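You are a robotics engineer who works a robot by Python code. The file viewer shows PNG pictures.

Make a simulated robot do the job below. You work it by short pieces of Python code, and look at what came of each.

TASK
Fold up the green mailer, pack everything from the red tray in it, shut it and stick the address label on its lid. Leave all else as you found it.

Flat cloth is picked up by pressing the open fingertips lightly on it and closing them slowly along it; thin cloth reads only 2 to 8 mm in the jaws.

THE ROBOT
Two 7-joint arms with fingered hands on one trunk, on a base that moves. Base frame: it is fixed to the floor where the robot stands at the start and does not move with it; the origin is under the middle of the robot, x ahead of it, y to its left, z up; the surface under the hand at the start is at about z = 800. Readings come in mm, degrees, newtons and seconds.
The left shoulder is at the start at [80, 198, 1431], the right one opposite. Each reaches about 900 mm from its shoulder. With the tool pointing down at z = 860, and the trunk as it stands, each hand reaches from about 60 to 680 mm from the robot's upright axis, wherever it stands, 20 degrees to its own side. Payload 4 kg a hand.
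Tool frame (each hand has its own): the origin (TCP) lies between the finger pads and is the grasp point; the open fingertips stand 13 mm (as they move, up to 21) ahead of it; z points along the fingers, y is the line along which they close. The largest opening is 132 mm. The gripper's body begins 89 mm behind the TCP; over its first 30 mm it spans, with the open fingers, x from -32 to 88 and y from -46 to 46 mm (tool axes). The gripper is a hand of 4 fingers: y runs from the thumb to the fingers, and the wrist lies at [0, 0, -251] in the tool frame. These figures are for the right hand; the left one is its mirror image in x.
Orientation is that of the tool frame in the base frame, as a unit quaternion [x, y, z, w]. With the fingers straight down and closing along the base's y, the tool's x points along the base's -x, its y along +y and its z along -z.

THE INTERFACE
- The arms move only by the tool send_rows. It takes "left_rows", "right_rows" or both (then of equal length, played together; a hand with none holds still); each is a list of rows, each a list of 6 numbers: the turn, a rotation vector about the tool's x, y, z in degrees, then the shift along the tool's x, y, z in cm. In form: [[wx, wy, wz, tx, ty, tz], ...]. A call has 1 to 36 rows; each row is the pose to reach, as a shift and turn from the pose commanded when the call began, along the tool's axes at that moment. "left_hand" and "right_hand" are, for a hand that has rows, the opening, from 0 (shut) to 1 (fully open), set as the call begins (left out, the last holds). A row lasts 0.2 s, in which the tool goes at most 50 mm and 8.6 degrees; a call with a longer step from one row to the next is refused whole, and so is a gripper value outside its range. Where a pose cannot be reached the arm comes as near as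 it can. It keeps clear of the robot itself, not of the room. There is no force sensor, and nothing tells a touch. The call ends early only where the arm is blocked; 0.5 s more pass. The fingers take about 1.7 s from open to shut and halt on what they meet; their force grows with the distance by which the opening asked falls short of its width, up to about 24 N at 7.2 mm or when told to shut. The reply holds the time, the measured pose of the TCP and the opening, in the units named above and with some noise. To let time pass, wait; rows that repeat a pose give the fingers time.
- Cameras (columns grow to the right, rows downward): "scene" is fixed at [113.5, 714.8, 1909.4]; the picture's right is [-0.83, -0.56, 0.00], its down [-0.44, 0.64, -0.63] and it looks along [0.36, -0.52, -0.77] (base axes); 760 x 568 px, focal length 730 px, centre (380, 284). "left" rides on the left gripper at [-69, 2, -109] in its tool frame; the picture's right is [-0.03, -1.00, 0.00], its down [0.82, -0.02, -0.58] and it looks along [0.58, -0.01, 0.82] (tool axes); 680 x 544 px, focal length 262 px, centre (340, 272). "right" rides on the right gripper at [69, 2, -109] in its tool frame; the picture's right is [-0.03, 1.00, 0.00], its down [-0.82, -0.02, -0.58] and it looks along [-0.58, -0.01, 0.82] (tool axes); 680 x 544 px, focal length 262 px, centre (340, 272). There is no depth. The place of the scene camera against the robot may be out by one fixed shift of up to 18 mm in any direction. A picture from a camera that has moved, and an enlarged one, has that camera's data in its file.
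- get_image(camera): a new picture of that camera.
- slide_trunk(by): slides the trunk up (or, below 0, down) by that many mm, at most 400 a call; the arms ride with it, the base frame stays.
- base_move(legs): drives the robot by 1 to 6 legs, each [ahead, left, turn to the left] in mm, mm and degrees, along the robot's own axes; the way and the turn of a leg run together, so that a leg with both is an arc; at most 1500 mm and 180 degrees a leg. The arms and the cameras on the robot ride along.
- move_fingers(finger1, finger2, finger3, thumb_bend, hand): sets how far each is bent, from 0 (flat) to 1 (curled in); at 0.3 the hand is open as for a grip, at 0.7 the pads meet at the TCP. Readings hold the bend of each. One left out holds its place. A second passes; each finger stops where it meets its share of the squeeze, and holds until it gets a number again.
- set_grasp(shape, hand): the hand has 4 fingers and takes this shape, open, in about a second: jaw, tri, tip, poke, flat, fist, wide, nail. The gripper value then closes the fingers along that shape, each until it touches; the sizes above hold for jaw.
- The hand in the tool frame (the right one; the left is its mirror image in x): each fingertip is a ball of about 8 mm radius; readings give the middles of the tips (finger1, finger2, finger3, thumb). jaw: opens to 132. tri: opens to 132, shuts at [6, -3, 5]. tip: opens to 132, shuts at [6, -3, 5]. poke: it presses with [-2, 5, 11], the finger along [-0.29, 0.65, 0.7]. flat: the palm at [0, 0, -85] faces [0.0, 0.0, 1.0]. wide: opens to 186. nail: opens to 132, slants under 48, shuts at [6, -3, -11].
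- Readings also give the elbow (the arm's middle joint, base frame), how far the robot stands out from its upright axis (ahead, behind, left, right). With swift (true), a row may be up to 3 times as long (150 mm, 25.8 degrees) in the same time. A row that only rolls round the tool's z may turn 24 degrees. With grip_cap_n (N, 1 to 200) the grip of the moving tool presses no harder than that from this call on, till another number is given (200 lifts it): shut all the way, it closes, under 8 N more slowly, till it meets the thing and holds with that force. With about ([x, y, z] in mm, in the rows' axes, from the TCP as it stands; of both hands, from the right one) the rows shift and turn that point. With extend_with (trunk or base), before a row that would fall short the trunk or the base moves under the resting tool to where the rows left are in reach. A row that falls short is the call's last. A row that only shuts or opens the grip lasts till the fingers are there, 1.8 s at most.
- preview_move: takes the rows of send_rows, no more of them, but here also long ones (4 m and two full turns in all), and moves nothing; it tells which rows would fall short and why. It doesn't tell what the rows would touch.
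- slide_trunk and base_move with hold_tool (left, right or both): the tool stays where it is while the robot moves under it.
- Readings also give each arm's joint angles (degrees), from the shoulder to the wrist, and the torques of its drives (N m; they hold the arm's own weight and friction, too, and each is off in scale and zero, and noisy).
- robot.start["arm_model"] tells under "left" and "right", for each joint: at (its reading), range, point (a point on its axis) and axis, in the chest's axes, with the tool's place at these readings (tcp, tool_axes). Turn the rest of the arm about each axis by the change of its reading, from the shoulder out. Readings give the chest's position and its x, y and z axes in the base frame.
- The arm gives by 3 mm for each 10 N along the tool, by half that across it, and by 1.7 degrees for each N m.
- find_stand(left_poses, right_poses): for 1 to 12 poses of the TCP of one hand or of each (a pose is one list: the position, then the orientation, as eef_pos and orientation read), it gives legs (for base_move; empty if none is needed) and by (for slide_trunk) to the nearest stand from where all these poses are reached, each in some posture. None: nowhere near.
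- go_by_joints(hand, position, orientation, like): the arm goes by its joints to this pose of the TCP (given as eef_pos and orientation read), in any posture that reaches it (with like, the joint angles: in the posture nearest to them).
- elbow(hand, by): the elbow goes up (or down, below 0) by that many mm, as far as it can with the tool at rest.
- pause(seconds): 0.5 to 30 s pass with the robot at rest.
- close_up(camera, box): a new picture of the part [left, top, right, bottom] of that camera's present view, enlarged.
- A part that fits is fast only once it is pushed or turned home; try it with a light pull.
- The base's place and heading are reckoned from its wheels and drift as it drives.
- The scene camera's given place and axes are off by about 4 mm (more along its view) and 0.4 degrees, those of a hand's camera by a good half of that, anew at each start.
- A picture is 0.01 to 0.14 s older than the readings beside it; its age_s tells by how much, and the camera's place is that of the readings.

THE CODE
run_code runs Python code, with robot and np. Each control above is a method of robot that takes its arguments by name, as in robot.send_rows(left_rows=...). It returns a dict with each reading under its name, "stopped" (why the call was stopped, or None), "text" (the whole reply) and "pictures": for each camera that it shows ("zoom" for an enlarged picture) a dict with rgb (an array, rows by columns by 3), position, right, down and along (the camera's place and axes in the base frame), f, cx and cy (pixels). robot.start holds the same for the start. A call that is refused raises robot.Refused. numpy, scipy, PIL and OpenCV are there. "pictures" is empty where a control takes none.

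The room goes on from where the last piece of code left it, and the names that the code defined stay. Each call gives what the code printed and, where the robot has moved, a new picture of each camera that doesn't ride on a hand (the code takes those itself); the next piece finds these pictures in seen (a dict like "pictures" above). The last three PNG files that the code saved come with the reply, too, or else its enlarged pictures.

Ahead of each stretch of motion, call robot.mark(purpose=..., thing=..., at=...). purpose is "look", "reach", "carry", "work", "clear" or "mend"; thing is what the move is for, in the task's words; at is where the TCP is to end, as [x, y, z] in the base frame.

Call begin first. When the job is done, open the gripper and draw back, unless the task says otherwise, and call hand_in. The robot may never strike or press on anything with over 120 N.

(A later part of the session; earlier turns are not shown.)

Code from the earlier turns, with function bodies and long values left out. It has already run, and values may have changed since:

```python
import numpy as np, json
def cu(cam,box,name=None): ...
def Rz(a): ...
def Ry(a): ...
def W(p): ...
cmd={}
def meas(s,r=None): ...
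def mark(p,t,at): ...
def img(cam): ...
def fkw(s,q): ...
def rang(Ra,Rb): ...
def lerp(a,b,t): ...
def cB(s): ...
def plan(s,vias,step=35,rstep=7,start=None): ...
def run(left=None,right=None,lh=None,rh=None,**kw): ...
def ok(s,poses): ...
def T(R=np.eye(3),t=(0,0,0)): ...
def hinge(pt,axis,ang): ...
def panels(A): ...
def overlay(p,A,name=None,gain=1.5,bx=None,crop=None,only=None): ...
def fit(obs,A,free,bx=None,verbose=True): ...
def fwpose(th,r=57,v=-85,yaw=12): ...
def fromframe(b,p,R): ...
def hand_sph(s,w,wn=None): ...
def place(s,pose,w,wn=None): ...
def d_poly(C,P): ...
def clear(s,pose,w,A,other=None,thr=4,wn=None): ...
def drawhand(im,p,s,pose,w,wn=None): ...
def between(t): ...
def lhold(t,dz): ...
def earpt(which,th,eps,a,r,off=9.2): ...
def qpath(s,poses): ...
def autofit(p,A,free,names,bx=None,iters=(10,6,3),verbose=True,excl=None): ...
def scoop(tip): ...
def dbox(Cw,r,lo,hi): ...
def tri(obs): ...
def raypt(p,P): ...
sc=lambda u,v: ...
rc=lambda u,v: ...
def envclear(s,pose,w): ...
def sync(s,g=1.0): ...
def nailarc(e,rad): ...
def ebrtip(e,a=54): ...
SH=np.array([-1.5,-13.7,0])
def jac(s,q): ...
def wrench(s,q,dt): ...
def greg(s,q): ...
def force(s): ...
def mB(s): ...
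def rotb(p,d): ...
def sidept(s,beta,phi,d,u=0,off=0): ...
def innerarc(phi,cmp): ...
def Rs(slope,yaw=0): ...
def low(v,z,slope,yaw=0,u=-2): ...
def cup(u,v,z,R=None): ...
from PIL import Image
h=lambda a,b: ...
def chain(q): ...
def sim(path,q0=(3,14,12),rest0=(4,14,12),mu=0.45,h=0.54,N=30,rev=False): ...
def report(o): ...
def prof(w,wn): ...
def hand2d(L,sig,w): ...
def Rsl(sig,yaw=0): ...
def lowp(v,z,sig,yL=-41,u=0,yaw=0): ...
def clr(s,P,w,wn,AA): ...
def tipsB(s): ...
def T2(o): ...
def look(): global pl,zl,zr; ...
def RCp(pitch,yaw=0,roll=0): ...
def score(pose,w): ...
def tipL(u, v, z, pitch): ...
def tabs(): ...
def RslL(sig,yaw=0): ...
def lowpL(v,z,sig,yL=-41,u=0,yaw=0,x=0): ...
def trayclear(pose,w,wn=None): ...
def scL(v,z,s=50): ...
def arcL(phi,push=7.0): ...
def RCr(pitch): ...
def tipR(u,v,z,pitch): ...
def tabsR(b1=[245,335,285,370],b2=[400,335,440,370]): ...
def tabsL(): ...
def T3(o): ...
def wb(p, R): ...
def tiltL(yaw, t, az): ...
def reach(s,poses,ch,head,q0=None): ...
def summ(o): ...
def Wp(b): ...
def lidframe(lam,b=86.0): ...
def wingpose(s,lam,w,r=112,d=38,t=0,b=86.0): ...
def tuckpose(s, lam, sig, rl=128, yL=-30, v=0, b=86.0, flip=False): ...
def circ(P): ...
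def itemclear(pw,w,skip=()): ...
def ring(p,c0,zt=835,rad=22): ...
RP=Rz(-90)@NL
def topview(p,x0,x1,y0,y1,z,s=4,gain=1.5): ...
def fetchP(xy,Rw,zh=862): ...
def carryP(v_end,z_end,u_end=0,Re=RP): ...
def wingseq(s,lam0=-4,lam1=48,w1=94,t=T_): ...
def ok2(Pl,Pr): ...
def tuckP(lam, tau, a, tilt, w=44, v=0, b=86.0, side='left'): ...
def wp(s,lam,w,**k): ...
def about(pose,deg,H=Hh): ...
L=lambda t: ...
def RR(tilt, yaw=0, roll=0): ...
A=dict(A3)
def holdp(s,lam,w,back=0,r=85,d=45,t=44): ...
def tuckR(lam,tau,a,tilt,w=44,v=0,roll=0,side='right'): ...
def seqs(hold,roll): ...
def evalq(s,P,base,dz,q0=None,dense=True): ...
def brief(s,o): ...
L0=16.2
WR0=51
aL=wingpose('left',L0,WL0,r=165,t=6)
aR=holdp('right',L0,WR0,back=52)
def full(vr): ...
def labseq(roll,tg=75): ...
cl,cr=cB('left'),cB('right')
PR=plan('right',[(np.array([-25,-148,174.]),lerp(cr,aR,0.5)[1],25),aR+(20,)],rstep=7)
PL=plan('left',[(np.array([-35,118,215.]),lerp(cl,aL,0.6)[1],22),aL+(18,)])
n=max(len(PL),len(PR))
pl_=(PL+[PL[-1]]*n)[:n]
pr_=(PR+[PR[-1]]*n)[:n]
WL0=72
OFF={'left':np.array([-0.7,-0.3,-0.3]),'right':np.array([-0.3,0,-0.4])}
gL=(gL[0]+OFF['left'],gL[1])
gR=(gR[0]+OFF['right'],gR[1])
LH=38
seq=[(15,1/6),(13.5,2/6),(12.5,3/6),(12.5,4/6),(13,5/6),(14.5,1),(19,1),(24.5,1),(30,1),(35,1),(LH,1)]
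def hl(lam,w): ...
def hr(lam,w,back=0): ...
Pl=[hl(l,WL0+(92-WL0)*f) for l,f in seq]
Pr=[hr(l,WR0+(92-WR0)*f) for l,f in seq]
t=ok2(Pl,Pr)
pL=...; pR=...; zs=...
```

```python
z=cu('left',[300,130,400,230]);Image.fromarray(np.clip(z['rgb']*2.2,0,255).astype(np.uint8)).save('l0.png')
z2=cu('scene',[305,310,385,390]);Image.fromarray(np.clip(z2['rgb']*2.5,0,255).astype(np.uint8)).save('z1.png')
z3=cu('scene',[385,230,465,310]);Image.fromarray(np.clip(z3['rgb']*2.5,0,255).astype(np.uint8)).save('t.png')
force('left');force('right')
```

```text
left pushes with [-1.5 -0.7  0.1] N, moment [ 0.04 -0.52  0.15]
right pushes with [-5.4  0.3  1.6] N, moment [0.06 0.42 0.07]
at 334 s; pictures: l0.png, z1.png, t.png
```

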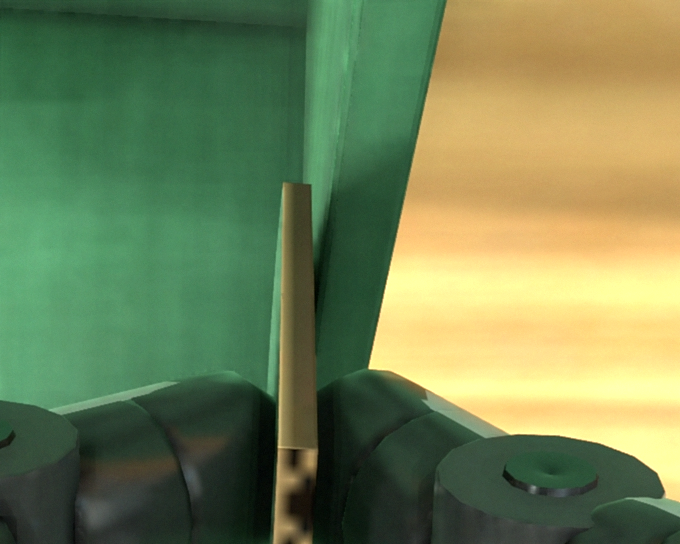

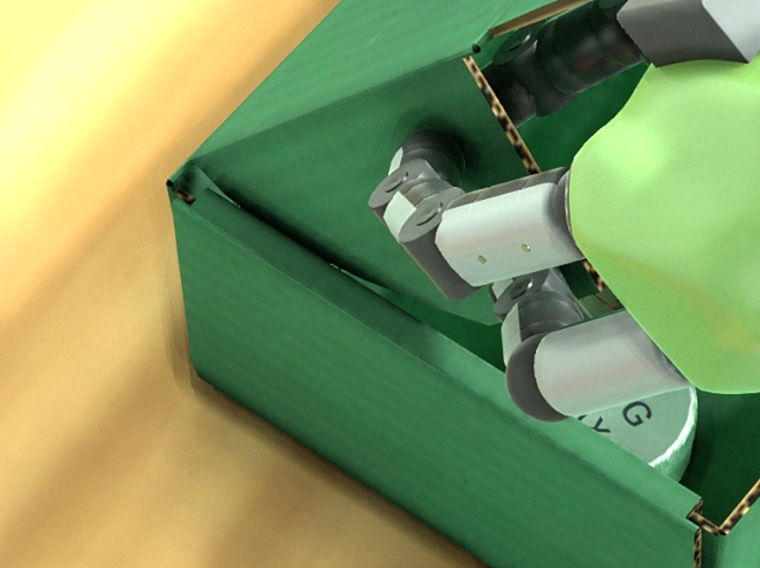

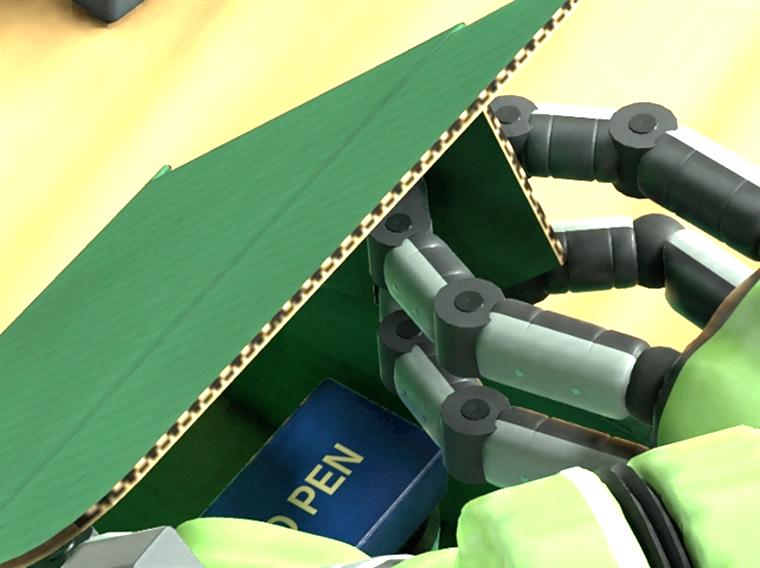

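```python
for r_,d_,t_ in [(85,45,44),(84,47,50),(83,48,52),(82,48,50),(83,49,53)]:
    x=holdp('right',LH,92,r=r_,d=d_,t=t_)
    c,rr,nn=place('right',x,2)
    out=[]
    for tau in (80,90,95,100,105):
        d=d_poly(c,panels(dict(A,tuck=tau))['tuck'])-rr-1.1;out.append((tau,round(d.min())))
    H,er,en=lidframe(LH)
    tips=[(round((q-H)@er),round((q-H)@en)) for q,k in zip(c,nn) if k in('f1tip','f2tip')]
    xb=holdp('right',LH,92,r=r_,d=d_,t=t_,back=55);xo=(xb[0]+[0,-70,0],xb[1])
    print(r_,d_,t_,out,tips,clear('right',x,2,A,thr=14),ok('right',[x,xb,xo])[:40],qpath('right',[x,xb,xo])[-1])
```

```text
85 45 44 [(80, 7), (90, -2), (95, -6), (100, -8), (105, -11)] [(69, 54), (94, 28)] ['thtip-sr 12', 'thtip-tr 11', 'thtip-ir 11', 'f3tip-wr -0'] every row is in reach (0, [-23, -41, 30, 91, -85, -31, 16])
84 47 50 [(80, 16), (90, 6), (95, 2), (100, -2), (105, -5)] [(67, 54), (95, 31)] ['f10-f 11', 'th2-sr 9', 'th2-tr 9', 'thtip-ir 10', 'f3tip-wr -0'] every row is in reach (0, [-24, -36, 22, 89, -104, -35, 37])
83 48 52 [(80, 20), (90, 10), (95, 5), (100, 1), (105, -2)] [(66, 55), (94, 33)] ['f10-f 7', 'th2-sr 8', 'th2-tr 8', 'thtip-ir 8', 'f3tip-wr -0'] every row is in reach (0, [-24, -34, 20, 87, -109, -37, 44])
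82 48 50 [(80, 18), (90, 9), (95, 4), (100, 0), (105, -4)] [(65, 55), (93, 32)] ['f10-f 9', 'th2-sr 7', 'th2-tr 7', 'thtip-ir 8', 'f3tip-wr -0'] every row is in reach (0, [-24, -35, 22, 88, -104, -35, 38])
83 49 53 [(80, 22), (90, 11), (95, 7), (100, 3), (105, 0)] [(66, 55), (94, 34)] ['f10-f 5', 'th2-sr 7', 'th2-tr 7', 'thtip-ir 8', 'f3tip-wr -0'] every row is in reach (0, [-24, -33, 19, 86, -111, -39, 47])
at 334 s; pictures: scene
```

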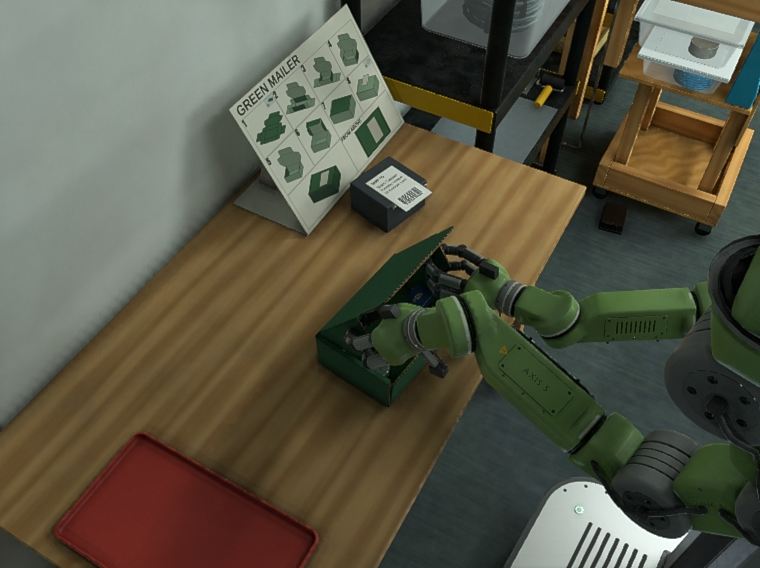

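```python
def hr(lam,w,back=0): p,R=holdp('right',lam,w,back=back,r=83,d=48,t=52);return (p+OFF['right'],R)
x=hr(LH,92)
mark('work','hold the mailer lid by its right wing, clear of the front flap',W(x[0]))
r=run(right=[cB('right')]+plan('right',[x],rstep=4.5),rh=9/132)
r=run(right=[x],rh=0,grip_cap_n=20)
print(tipsB('right'))
# left: off the wing and over the flap
def TL(lam,tau,a,tilt,w=52): return tuckR(lam,tau,a,tilt,w=w,side='left')
def rearclear(lam,tau,a,tilt,w=52):
    c,rr,nn=place('left',TL(lam,tau,a,tilt,w),w);Pn=panels(dict(A,lid=lam+4,tuck=tau))
    d=np.minimum(d_poly(c,Pn['lid']),d_poly(c,Pn['tuck']))-rr-1.1
    y=TL(lam,tau,a,tilt,w)[1][0,1]
    rear=np.array([k.startswith(('f3','th')) if y<0 else k.startswith(('f1','f2')) for k in nn]);tip=np.array([k.endswith('tip') for k in nn])
    return d[rear].min().round(1),d[~rear&~tip].min().round(1)
for tau,a in [(0,60),(20,59),(40,58),(60,56),(70,55),(80,53),(90,52),(98,51)]:
    print(tau,[(t,rearclear(LH,tau,a,t)) for t in range(-10,31,5)])
```

```text
right joints allow a turn about the tool's z of: [140.0, -240.0]
right B [  -6.2 -108.   113. ] w 8.5  err(box) [0.4 0.9 1.1] rot [0.1 0.3 0. ] q [-32, -21, 21, 76, -96, -44, 35]
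right joints allow a turn about the tool's z of: [140.0, -240.0]
right B [  -6.2 -108.1  112.5] w 1.9  err(box) [0.4 0.8 0.6] rot [ 0.1  0.3 -0.1] q [-32, -21, 21, 76, -96, -44, 35]
[[  -2.3 -102.2   94.7]
 [  -1.5 -101.8  130.6]
 [  -1.3 -115.1  129.6]
 [  -1.8 -117.    94.6]]
0 [(-10, (np.float64(45.7), np.float64(2.6))), (-5, (np.float64(49.9), np.float64(2.1))), (0, (np.float64(53.8), np.float64(1.6))), (5, (np.float64(57.2), np.float64(1.0))), (10, (np.float64(60.2), np.float64(0.5))), (15, (np.float64(62.8), np.float64(-0.0))), (20, (np.float64(64.9), np.float64(-0.9))), (25, (np.float64(66.4), np.float64(-1.9))), (30, (np.float64(67.5), np.float64(-3.0)))]
20 [(-10, (np.float64(25.9), np.float64(4.3))), (-5, (np.float64(31.0), np.float64(3.9))), (0, (np.float64(36.2), np.float64(3.5))), (5, (np.float64(41.1), np.float64(3.0))), (10, (np.float64(45.6), np.float64(2.6))), (15, (np.float64(49.9), np.float64(2.1))), (20, (np.float64(53.7), np.float64(1.6))), (25, (np.float64(57.2), np.float64(1.0))), (30, (np.float64(60.2), np.float64(0.5)))]
40 [(-10, (np.float64(6.2), np.float64(5.5))), (-5, (np.float64(10.9), np.float64(5.3))), (0, (np.float64(15.8), np.float64(5.0))), (5, (np.float64(20.8), np.float64(4.7))), (10, (np.float64(26.0), np.float64(4.3))), (15, (np.float64(31.1), np.float64(3.9))), (20, (np.float64(36.1), np.float64(3.5))), (25, (np.float64(41.0), np.float64(3.0))), (30, (np.float64(45.6), np.float64(2.5)))]
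60 [(-10, (np.float64(-7.4), np.float64(6.0))), (-5, (np.float64(-3.2), np.float64(6.0))), (0, (np.float64(0.7), np.float64(5.8))), (5, (np.float64(4.1), np.float64(5.7))), (10, (np.float64(7.6), np.float64(5.5))), (15, (np.float64(11.9), np.float64(5.2))), (20, (np.float64(16.5), np.float64(4.9))), (25, (np.float64(21.3), np.float64(4.6))), (30, (np.float64(26.3), np.float64(4.2)))]
70 [(-10, (np.float64(-6.4), np.float64(6.0))), (-5, (np.float64(-7.8), np.float64(6.0))), (0, (np.float64(-3.9), np.float64(6.0))), (5, (np.float64(-0.5), np.float64(5.9))), (10, (np.float64(2.5), np.float64(5.8))), (15, (np.float64(5.1), np.float64(5.7))), (20, (np.float64(8.3), np.float64(5.4))), (25, (np.float64(12.4), np.float64(5.2))), (30, (np.float64(16.9), np.float64(4.9)))]
80 [(-10, (np.float64(-8.4), np.float64(5.8))), (-5, (np.float64(-8.3), np.float64(5.9))), (0, (np.float64(-6.0), np.float64(6.0))), (5, (np.float64(-2.5), np.float64(6.0))), (10, (np.float64(0.5), np.float64(6.0))), (15, (np.float64(3.0), np.float64(5.9))), (20, (np.float64(5.1), np.float64(5.8))), (25, (np.float64(6.9), np.float64(5.6))), (30, (np.float64(9.9), np.float64(5.4)))]
90 [(-10, (np.float64(-8.7), np.float64(5.4))), (-5, (np.float64(-7.0), np.float64(5.6))), (0, (np.float64(-7.4), np.float64(5.8))), (5, (np.float64(-3.9), np.float64(5.9))), (10, (np.float64(-0.9), np.float64(6.0))), (15, (np.float64(1.6), np.float64(6.0))), (20, (np.float64(3.7), np.float64(6.0))), (25, (np.float64(5.3), np.float64(5.9))), (30, (np.float64(6.4), np.float64(5.8)))]
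98 [(-10, (np.float64(-9.0), np.float64(5.0))), (-5, (np.float64(-7.2), np.float64(5.3))), (0, (np.float64(-7.2), np.float64(5.5))), (5, (np.float64(-3.7), np.float64(5.7))), (10, (np.float64(-0.7), np.float64(5.8))), (15, (np.float64(1.9), np.float64(5.9))), (20, (np.float64(3.9), np.float64(6.0))), (25, (np.float64(5.5), np.float64(6.0))), (30, (np.float64(6.6), np.float64(5.9)))]
at 337 s; pictures: scene
```

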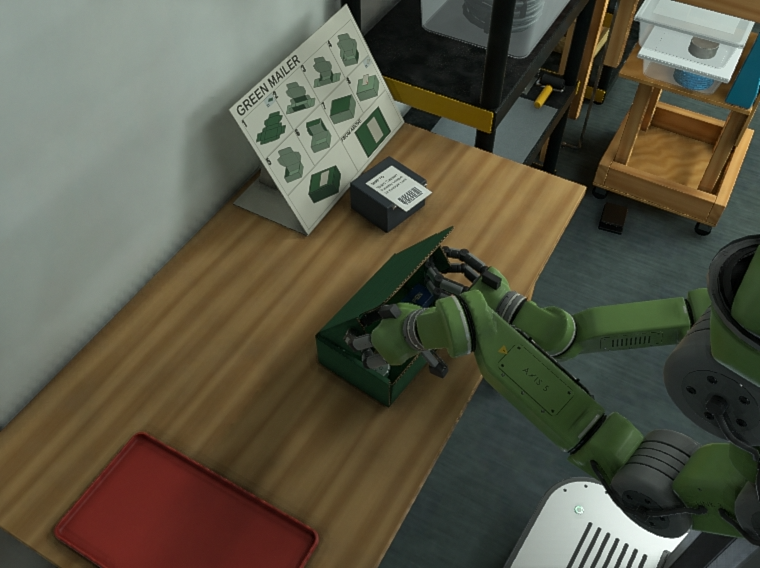

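```python
A.update(wl=88,wr=91)
_,er,en=lidframe(LH)
p0,R0=cB('left');st=TL(LH,0,58,10);st=(st[0]+[0,0,13],st[1])
L=lambda t:lerp((p0,R0),st,t)[1]
b0=p0+46*er+2*en+[0,2,0]
PL1=plan('left',[(b0,R0,23)])
PL2=plan('left',[(b0+8*er+[0,35,0],R0,30),(b0+8*er+[0,66,12],L(0.1),35),(np.array([-48,174,235]),L(0.55),40),(np.array([-36,130,280]),L(0.85),40),(np.array([-14,45,281]),st[1],40),st+(25,)],start=PL1[-1],rstep=8)
print(len(PL1),len(PL2),st[0]);t=ok('left',PL1+PL2);print(t,qpath('left',PL1+PL2)[::3])
print([clear('left',x,26,A,thr=6) for x in PL1],[clear('left',x,52,A,other=('right',cB('right'),2),thr=10) for x in PL2])
```

```text
3 16 [-6.20435736e+00  7.54951657e-15  2.70383571e+02]
every row is in reach [(0, [-9, -44, 71, 78, 14, -72, -60]), (0, [-4, -51, 74, 86, 20, -76, -65]), (0, [8, -46, 80, 80, 39, -94, -91]), (0, [8, -37, 86, 70, 49, -113, -103]), (0, [3, -26, 92, 57, 55, -130, -109]), (0, [-9, -9, 90, 42, 57, -144, -110]), (0, [-21, 4, 81, 35, 52, -142, -108])]
[[], [], []] [[], [], [], [], [], [], [], [], [], [], [], [], [], [], ['f1tip-tuck 9'], ['f1tip-tuck 8']]
at 337 s; pictures: scene
```

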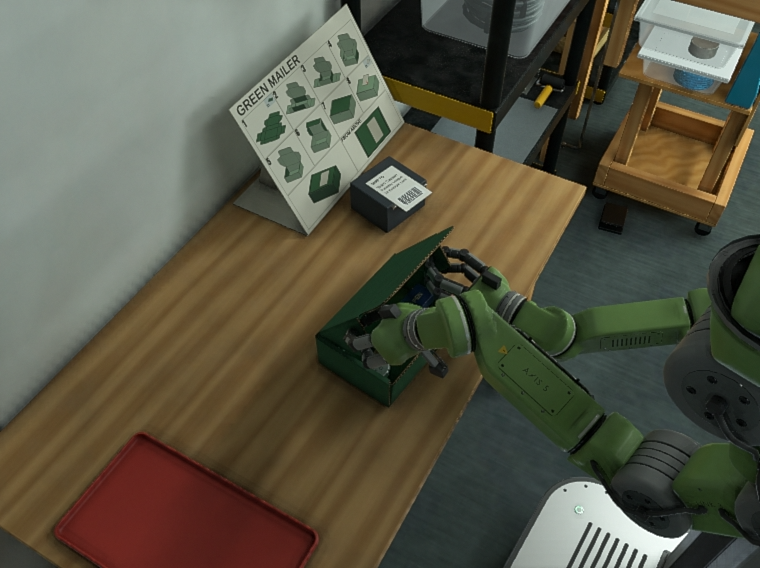

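```python
PL2=plan('left',[(b0+8*er+[0,35,0],Rz(8)@R0,30),(b0+8*er+[2,68,10],Rz(14)@L(0.1),35),(np.array([-44,178,235]),Rz(8)@L(0.55),40),(np.array([-34,130,281]),L(0.85),40),(np.array([-14,45,281]),st[1],40),st+(25,)],start=PL1[-1],rstep=8)
t=ok('left',PL1+PL2);print(len(PL2),t,[q[1][:2] for q in qpath('left',PL1+PL2)])
cc=[c for x in PL2[:2] for c in clear('left',x,26,A,thr=5)]+[c for x in PL2[2:] for c in clear('left',x,52,A,thr=5)];print(cc)
if t.startswith('every') and not cc:
    mark('clear','left wing of the mailer lid',W(PL1[-1][0]))
    r=run(left=[cB('left')]+PL1+PL2[:2],lh=26/186)
    mark('reach','front flap of the mailer lid',W(st[0]))
    if not r['stopped']: r=run(left=PL2[2:],lh=52/186,grip_cap_n=200)
    pL=img('left');pR=img('right')
    Image.fromarray(np.hstack([overlay(pL,A,gain=1.2),overlay(pR,A,gain=1.2)])).save('t.png')
    zs=cu('scene',[280,200,500,420]);zs=dict(zs);zs['position']=zs['position']+SH;overlay(zs,A,'z1.png',gain=1.5)
```

```text
17 every row is in reach [[-9, -44], [-10, -47], [-10, -50], [-8, -51], [-3, -50], [0, -48], [2, -47], [3, -45], [5, -42], [5, -39], [6, -36], [5, -33], [3, -29], [1, -25], [-1, -21], [-3, -16], [-9, -9], [-15, -2], [-18, 1], [-21, 4]]
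[]
left joints allow a turn about the tool's z of: [110.0, -230.0]
left B [-50.1 173.9 191.7] w 25.5  err(box) [0.1 1.7 1.4] rot [-0.1 -0.3 -0.2] q [-2, -50, 77, 84, 17, -82, -60]
left joints allow a turn about the tool's z of: [80.0, -280.0]
left B [ -6.7   0.3 271.1] w 51.0  err(box) [-0.5  0.3  0.7] rot [ 0.2 -0.1  0.1] q [-21, 5, 79, 37, 54, -145, -105]
at 343 s; pictures: scene, t.png, z1.png
```

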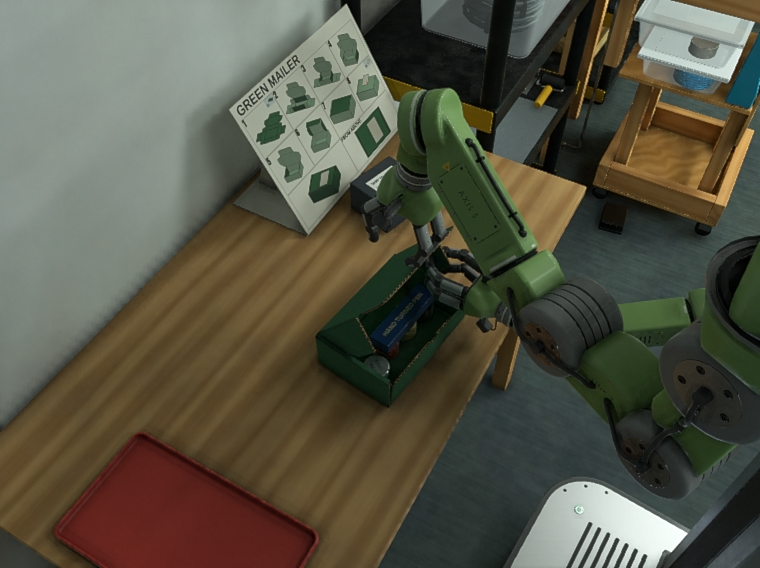

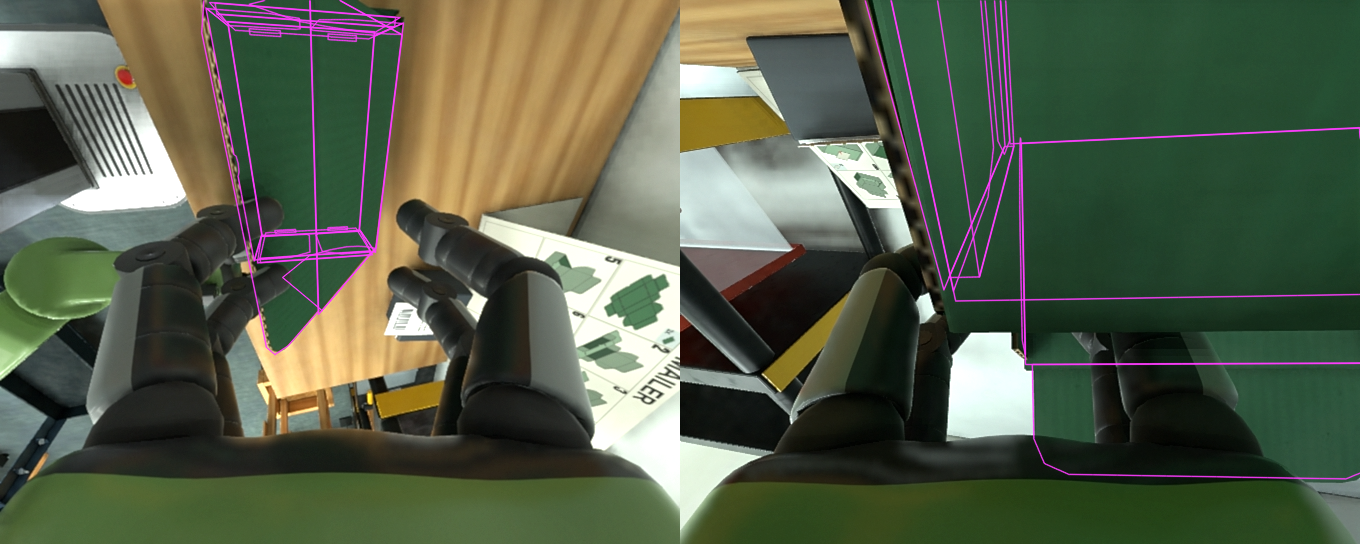

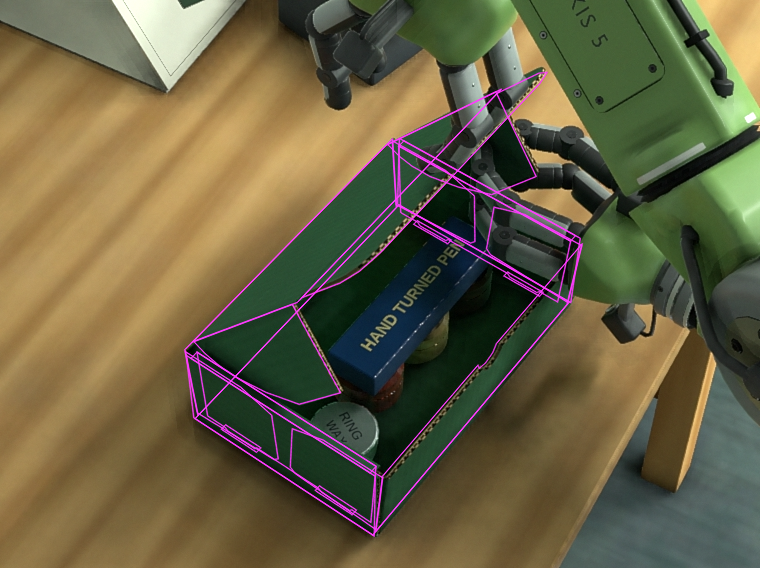

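```python
tk=[(0,58,10),(10,58,11),(21,58,12),(32,58,13),(43,57,14),(54,56,14),(65,55,14),(76,54,14),(86,53,14),(95,52,14)]
P=[TL(LH,*k) for k in tk]
print(ok('left',P),[clear('left',x,52,dict(A,tuck=k[0]),other=('right',cB('right'),2),thr=-1) for x,k in zip(P,tk)])
mark('work','fold the front flap of the mailer lid',W(P[-1][0]))
r=run(left=P)
A['tuck']=95
print(tipsB('left'),tipsB('right'))
pL=img('left');pR=img('right')
Image.fromarray(np.hstack([overlay(pL,A,gain=1.2),overlay(pR,A,gain=1.2)])).save('t.png')
zs=cu('scene',[280,200,500,420]);zs=dict(zs);zs['position']=zs['position']+SH;overlay(zs,A,'z1.png',gain=1.5)
```

```text
every row is in reach [[], [], [], [], [], [], [], [], [], []]
left joints allow a turn about the tool's z of: [60.0, -290.0]
left B [-24.3   0.4 182.3] w 52.4  err(box) [-1.6  0.4  2.8] rot [0.1 0.5 0.2] q [-22, -8, 69, 54, 41, -128, -116]
[[-57.8  17.9 169.9]
 [-59.5 -17.8 168.2]
 [  9.6 -17.2 186. ]
 [ 10.2  19.6 184.5]] [[  -2.3 -102.6   94.7]
 [  -2.2 -102.2  130.3]
 [  -2.1 -114.5  130.5]
 [  -2.5 -116.3   94.3]]
at 345 s; pictures: scene, t.png, z1.png
```

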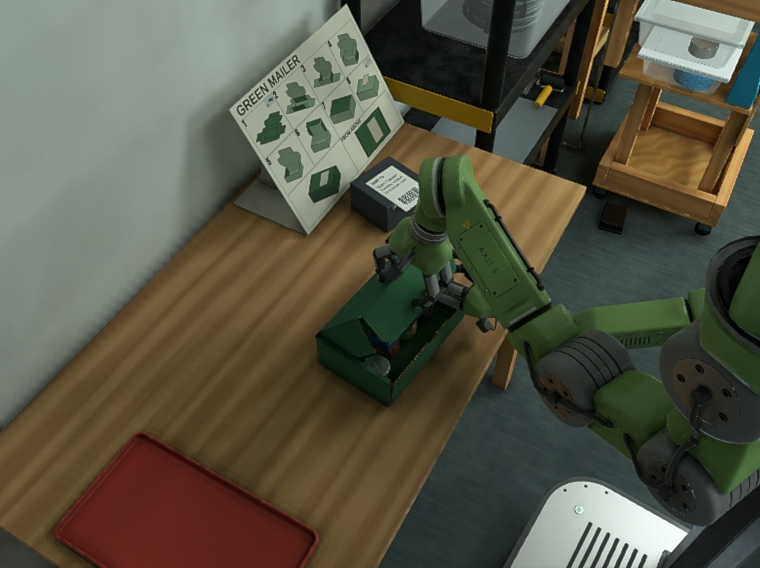

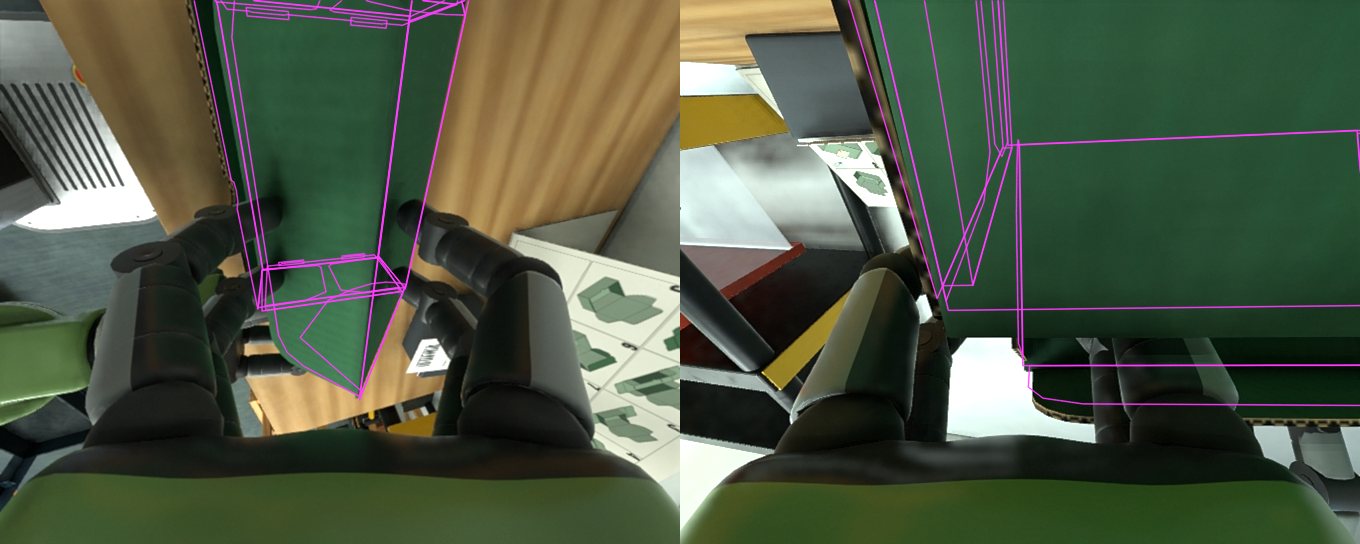

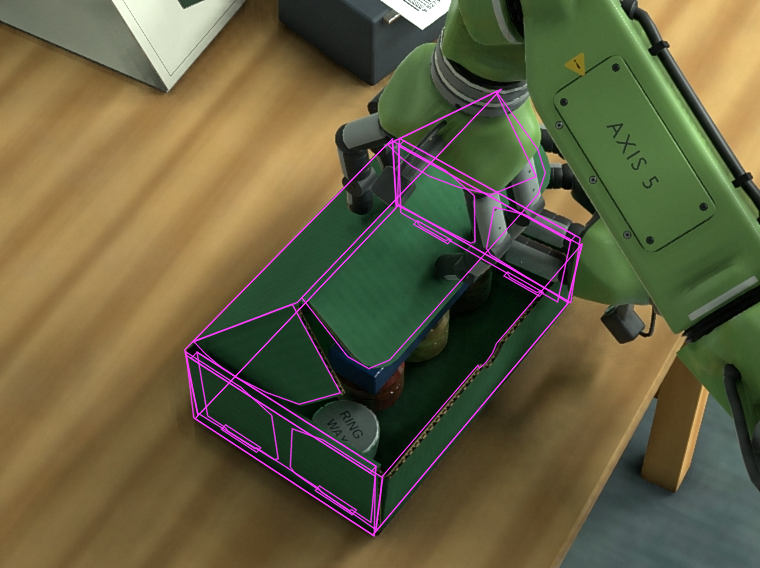

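```python
fit([(pR,'tuck',(3,4),(500,422)),(pR,'tuck',(3,4),(640,424)),(zs,'tuck',3,(394,366)),(zs,'wl',7,(298,303)),(zs,'wl',6,(341,394))],A,['lid','tuck'])
_,er,en=lidframe(LH)
p0,R0=cB('left')
r=run(left=[(p0-5*er,R0),(p0-10*er,R0)])
print(tipsB('left'))
A['tuck']=100
pL=img('left');pR=img('right')
Image.fromarray(np.hstack([overlay(pL,A,gain=1.2),overlay(pR,A,gain=1.6)])).save('t.png')
zs=cu('scene',[300,250,480,410]);zs=dict(zs);zs['position']=zs['position']+SH;overlay(zs,A,'z1.png',gain=1.8)
```

```text
{'lid': 43.7, 'tuck': 100.9} res [ -4.3  -1.2 -17.9   5.4  -0.8   4.1   1.    2.2]
left joints allow a turn about the tool's z of: [60.0, -300.0]
left B [-1.810e+01 -1.000e-01  1.741e+02] w 51.0  err(box) [-1.5 -0.1  2.5] rot [0.2 0.3 0.1] q [-22, -6, 67, 53, 40, -126, -118]
[[-50.   18.1 162.3]
 [-51.4 -17.8 161.8]
 [ 15.8 -17.9 177.9]
 [ 16.5  18.9 176.5]]
at 346 s; pictures: scene, t.png, z1.png
```

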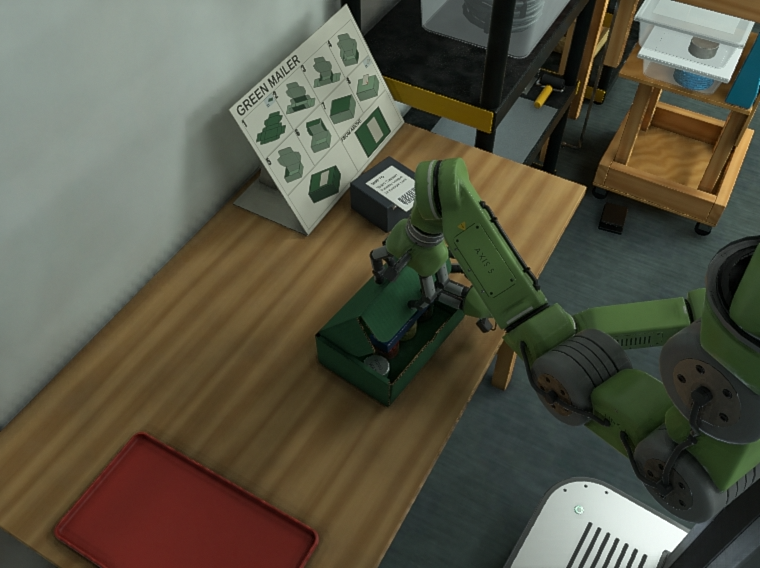

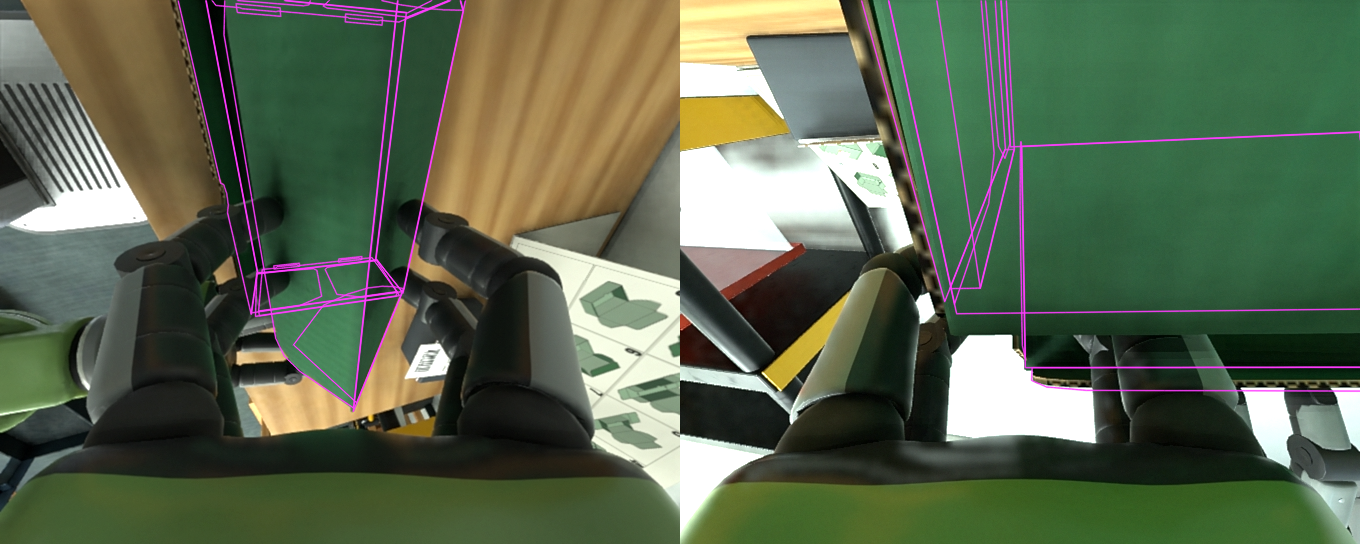

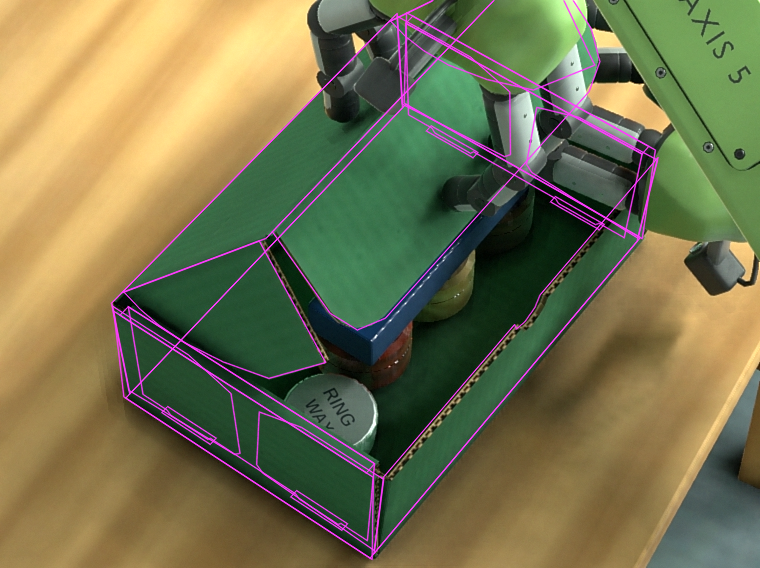

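```python
A['tuck']=102
q0,Q0=cB('right');zb=-Q0[:,2]
PR=[(q0,Q0)]+plan('right',[(q0+20*zb+[0,0,-2],Q0,20),(q0+57*zb+[0,0,-2],Q0,20),(q0+62*zb+[0,-30,-1],Q0,30),(q0+62*zb+[0,-85,4],Q0,35)])
print(ok('right',PR),[clear('right',x,22,A,other=('left',cB('left'),52),thr=4) for x in PR],[q[1][:2] for q in qpath('right',PR)])
mark('clear','right wing of the mailer lid',W(PR[-1][0]))
r=run(right=PR,rh=22/132)
print(tipsB('left'))
pL=img('left');pR=img('right')
Image.fromarray(np.hstack([overlay(pL,A,gain=1.2),overlay(pR,A,gain=1.3)])).save('t.png')
zs=cu('scene',[300,250,480,410]);zs=dict(zs);zs['position']=zs['position']+SH;overlay(zs,A,'z1.png',gain=1.8)
```

```text
every row is in reach [['f20-tuck -0'], ['f21-tuck 3'], ['f21-tuck 4'], [], [], [], []] [[-32, -22], [-34, -24], [-37, -26], [-40, -29], [-37, -32], [-30, -35], [-21, -37]]
right joints allow a turn about the tool's z of: [130.0, -250.0]
right B [ -69.9 -191.8  116.4] w 23.1  err(box) [-1.3  0.3  0.5] rot [-0.1  0.3  0. ] q [-21, -37, 20, 91, -112, -34, 44]
[[-49.4  18.5 159.5]
 [-51.6 -17.6 161.4]
 [ 15.5 -17.7 177.5]
 [ 16.3  19.1 176.1]]
at 349 s; pictures: scene, t.png, z1.png
```

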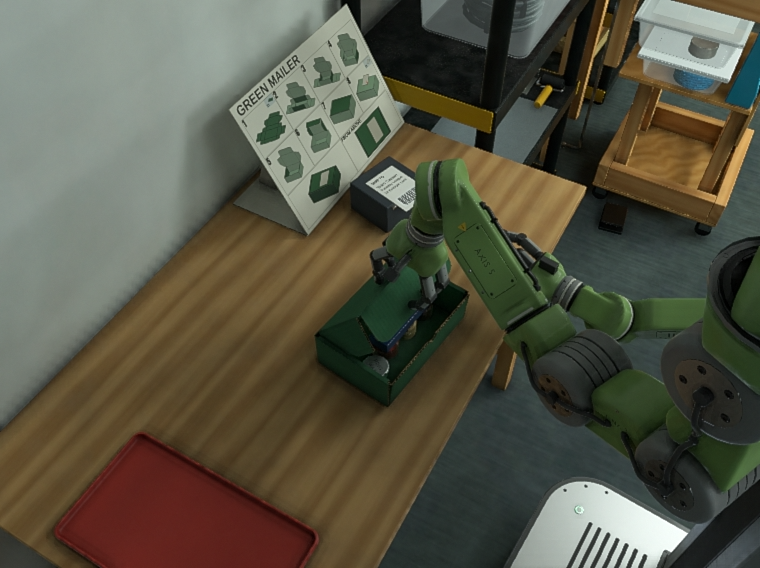

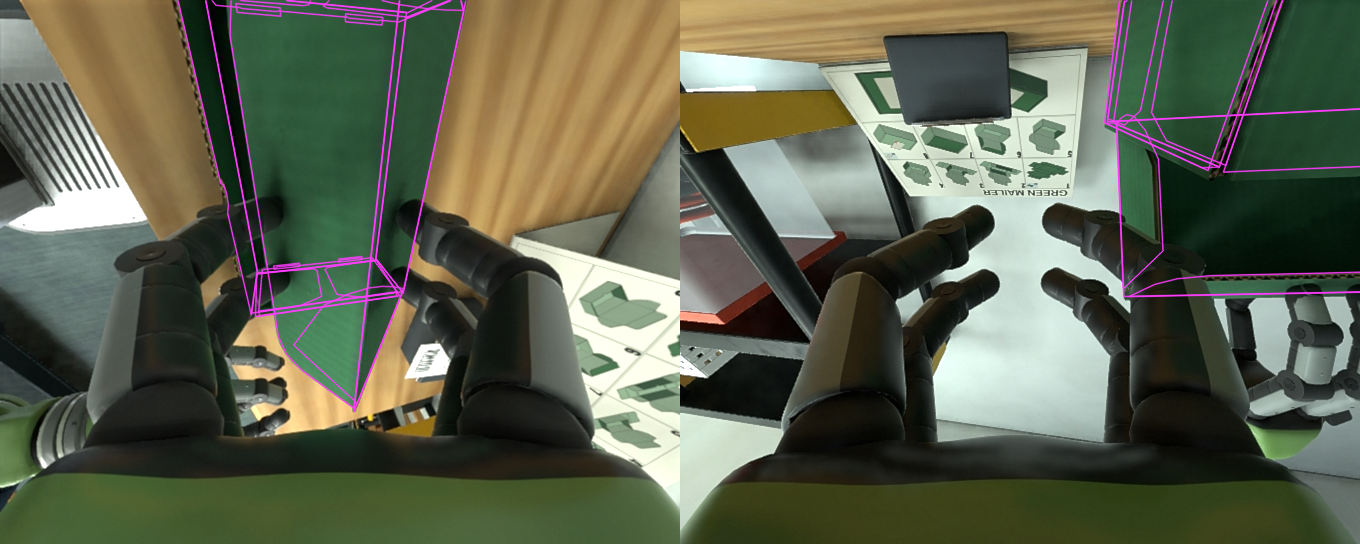

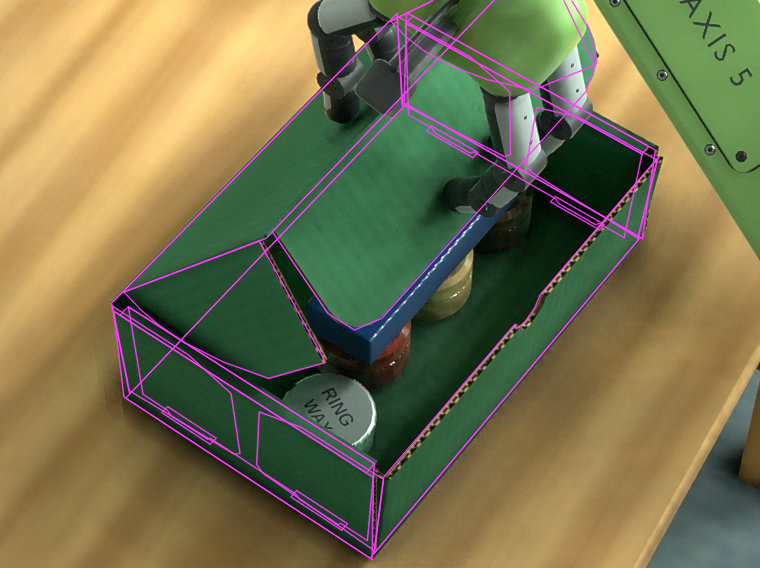

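```python
Hh=lidframe(0)[0];base_=cB('left');mb=mB('left')
for d in (22,26,28,30,32): print(38+d,clear('left',about(mb,d,Hh),52,dict(A,lid=42+d),thr=8),panels(dict(A,lid=42+d))['tuck'][4].round(1))
P=[about(base_,d,Hh) for d in (4,9,14,19,22)]
print(ok('left',P+[about(base_,30,Hh)]))
mark('work','shut the mailer lid, flap inside the front wall',W(about(base_,29,Hh)[0]))
r=run(left=P)
A['lid']=64
print(tipsB('left'))
pL=img('left');pR=img('right')
Image.fromarray(np.hstack([overlay(pL,A,gain=1.2),overlay(pR,A,gain=1.3)])).save('t.png')
zs=cu('scene',[300,250,480,410]);zs=dict(zs);zs['position']=zs['position']+SH;overlay(zs,A,'z1.png',gain=1.8)
```

```text
60 ['f3tip-lid 0', 'f2tip-tuck -1'] [-69.6  84.   85.6]
64 ['f3tip-lid 0', 'f2tip-tuck -1'] [-69.8  84.   75. ]
66 ['f2tip-f 5', 'f3tip-lid 0', 'f2tip-tuck -1'] [-69.7  84.   69.7]
68 ['f22-f -0', 'f3tip-lid 0', 'f2tip-tuck -1'] [-69.4  84.   64.4]
70 ['f22-f -6', 'f3tip-lid 0', 'f2tip-tuck -1'] [-68.9  84.   59.1]
every row is in reach
left joints allow a turn about the tool's z of: [40.0, -300.0]
left B [-46.1  -0.4 130.5] w 53.2  err(box) [-1.1 -0.4  2.9] rot [0.1 0.2 0.2] q [-28, -28, 56, 82, 12, -92, -128]
[[-70.5  16.8 104.7]
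 [-70.  -18.2 106. ]
 [-14.5 -17.6 147.3]
 [-15.7  17.9 146.7]]
at 350 s; pictures: scene, t.png, z1.png
```

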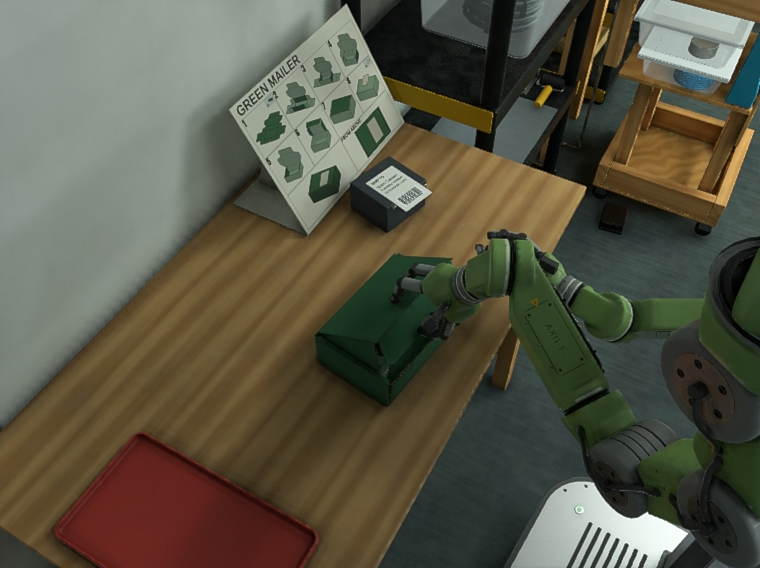

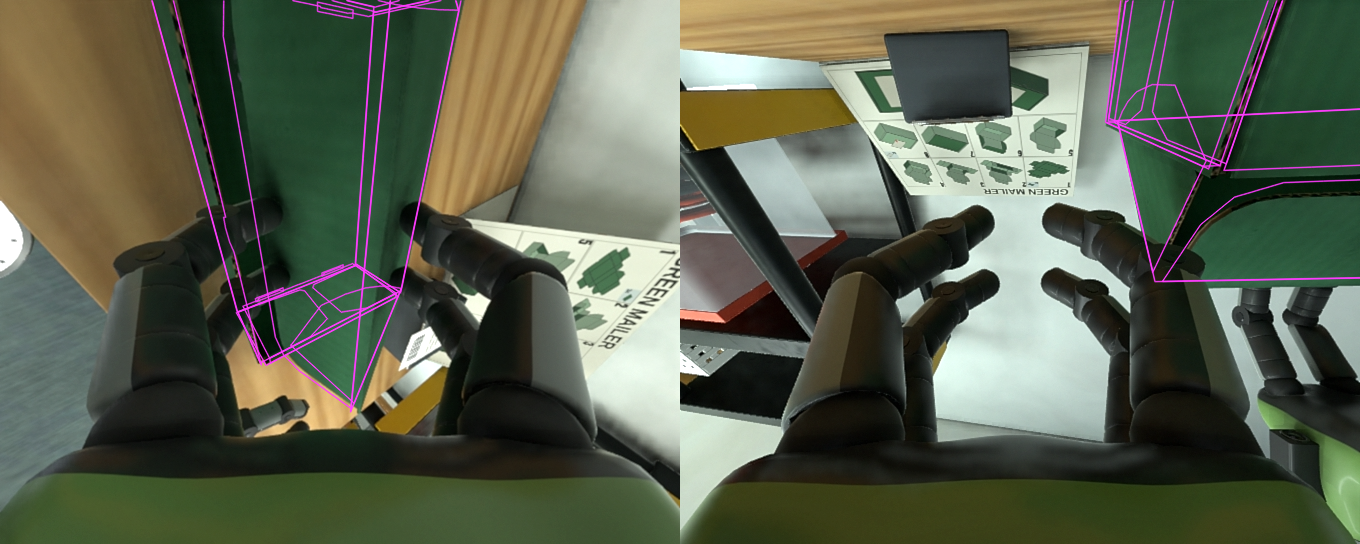

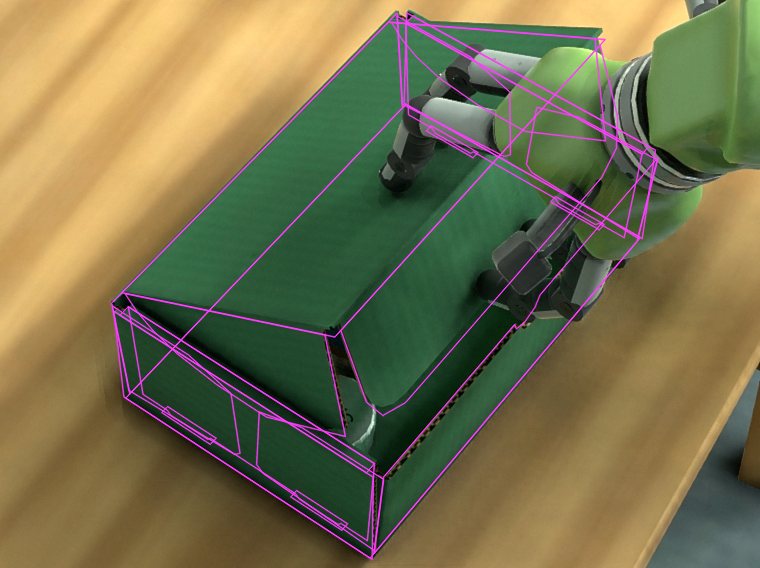

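```python
OFFL=np.array([-1.1,0,2.6])
def closeP(lam,r_,zf=None,tilt=None,sp=69.0):
    H,er,en=lidframe(lam);rear=H+r_*er-9.1*en
    t=np.degrees(np.arcsin((rear[2]-zf)/sp)) if tilt is None else tilt
    R=Ry(-t)@RP;y=R[:,1]*np.sign(R[0,1])
    fr=rear-sp*y
    E=H+150.8*er;dv=fr-E;a=np.sqrt(max(dv@dv-9.1**2,1));psi=np.degrees(np.arctan2(-dv[0],dv[2])+np.arctan2(9.1,a))%360
    return (rear-sp/2*y-5*R[:,2],R),t,fr,psi-lam
CL=[(62.5,118,98),(66,114.5,93.5),(69,114,93),(72,115,93),(76,117,93),(80,119,92),(84,121,90)]
for k in CL:
    x,t,fr,tau=closeP(*k);tau2=max(tau,0)
    print(k,round(t,1),fr.round(1),'tau',round(tau,1),panels(dict(A,lid=k[0]+4,tuck=tau2))['tuck'][4].round(1),[c for c in clear('left',x,53,dict(A,lid=k[0]+4,tuck=100),thr=7) if c.split()[0].endswith('-f')])
P=[closeP(*k)[0] for k in CL[:4]];P=[(p-OFFL,R) for p,R in P]
r=run(left=P)
A['lid']=76;A['tuck']=94
print(tipsB('left'))
pL=img('left');pR=img('right')
Image.fromarray(np.hstack([overlay(pL,A,gain=1.2),overlay(pR,A,gain=1.3)])).save('t.png')
zs=cu('scene',[300,250,480,410]);zs=dict(zs);zs['position']=zs['position']+SH;Image.fromarray(np.clip(zs['rgb']*2.0,0,255).astype(np.uint8)).save('z1.png')
```

```text
(62.5, 118, 98) 36.4 [-73.4  -0.   98. ] tau 102.6 [-69.2  84.   78.8] []
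(66, 114.5, 93.5) 33.2 [-76.1  -0.   93.5] tau 99.5 [-72.7  84.   70.4] []
(69, 114, 93) 28.4 [-81.3  -0.   93. ] tau 91.3 [-81.7  84.   64.9] []
(72, 115, 93) 23.6 [-87.2  -0.   93. ] tau 79.9 [-93.7  84.   61.6] []
(76, 117, 93) 17.3 [-94.6  -0.   93. ] tau 61.1 [-111.1   84.    61.8] []
(80, 119, 92) 11.7 [-100.6   -0.    92. ] tau 41.6 [-125.2   84.    66.1] []
(84, 121, 90) 6.8 [-105.3   -0.    90. ] tau 23.1 [-133.9   84.    71.5] []
left joints allow a turn about the tool's z of: [50.0, -300.0]
left B [-5.630e+01 -1.000e-01  1.115e+02] w 51.6  err(box) [ 0.3 -0.1  2.7] rot [-0.  -0.5  0. ] q [-26, -23, 59, 73, 24, -105, -125]
[[-85.   18.4  93. ]
 [-84.5 -17.6  94.1]
 [-23.9 -18.3 121.5]
 [-22.6  17.9 120.8]]
at 352 s; pictures: scene, t.png, z1.png
```

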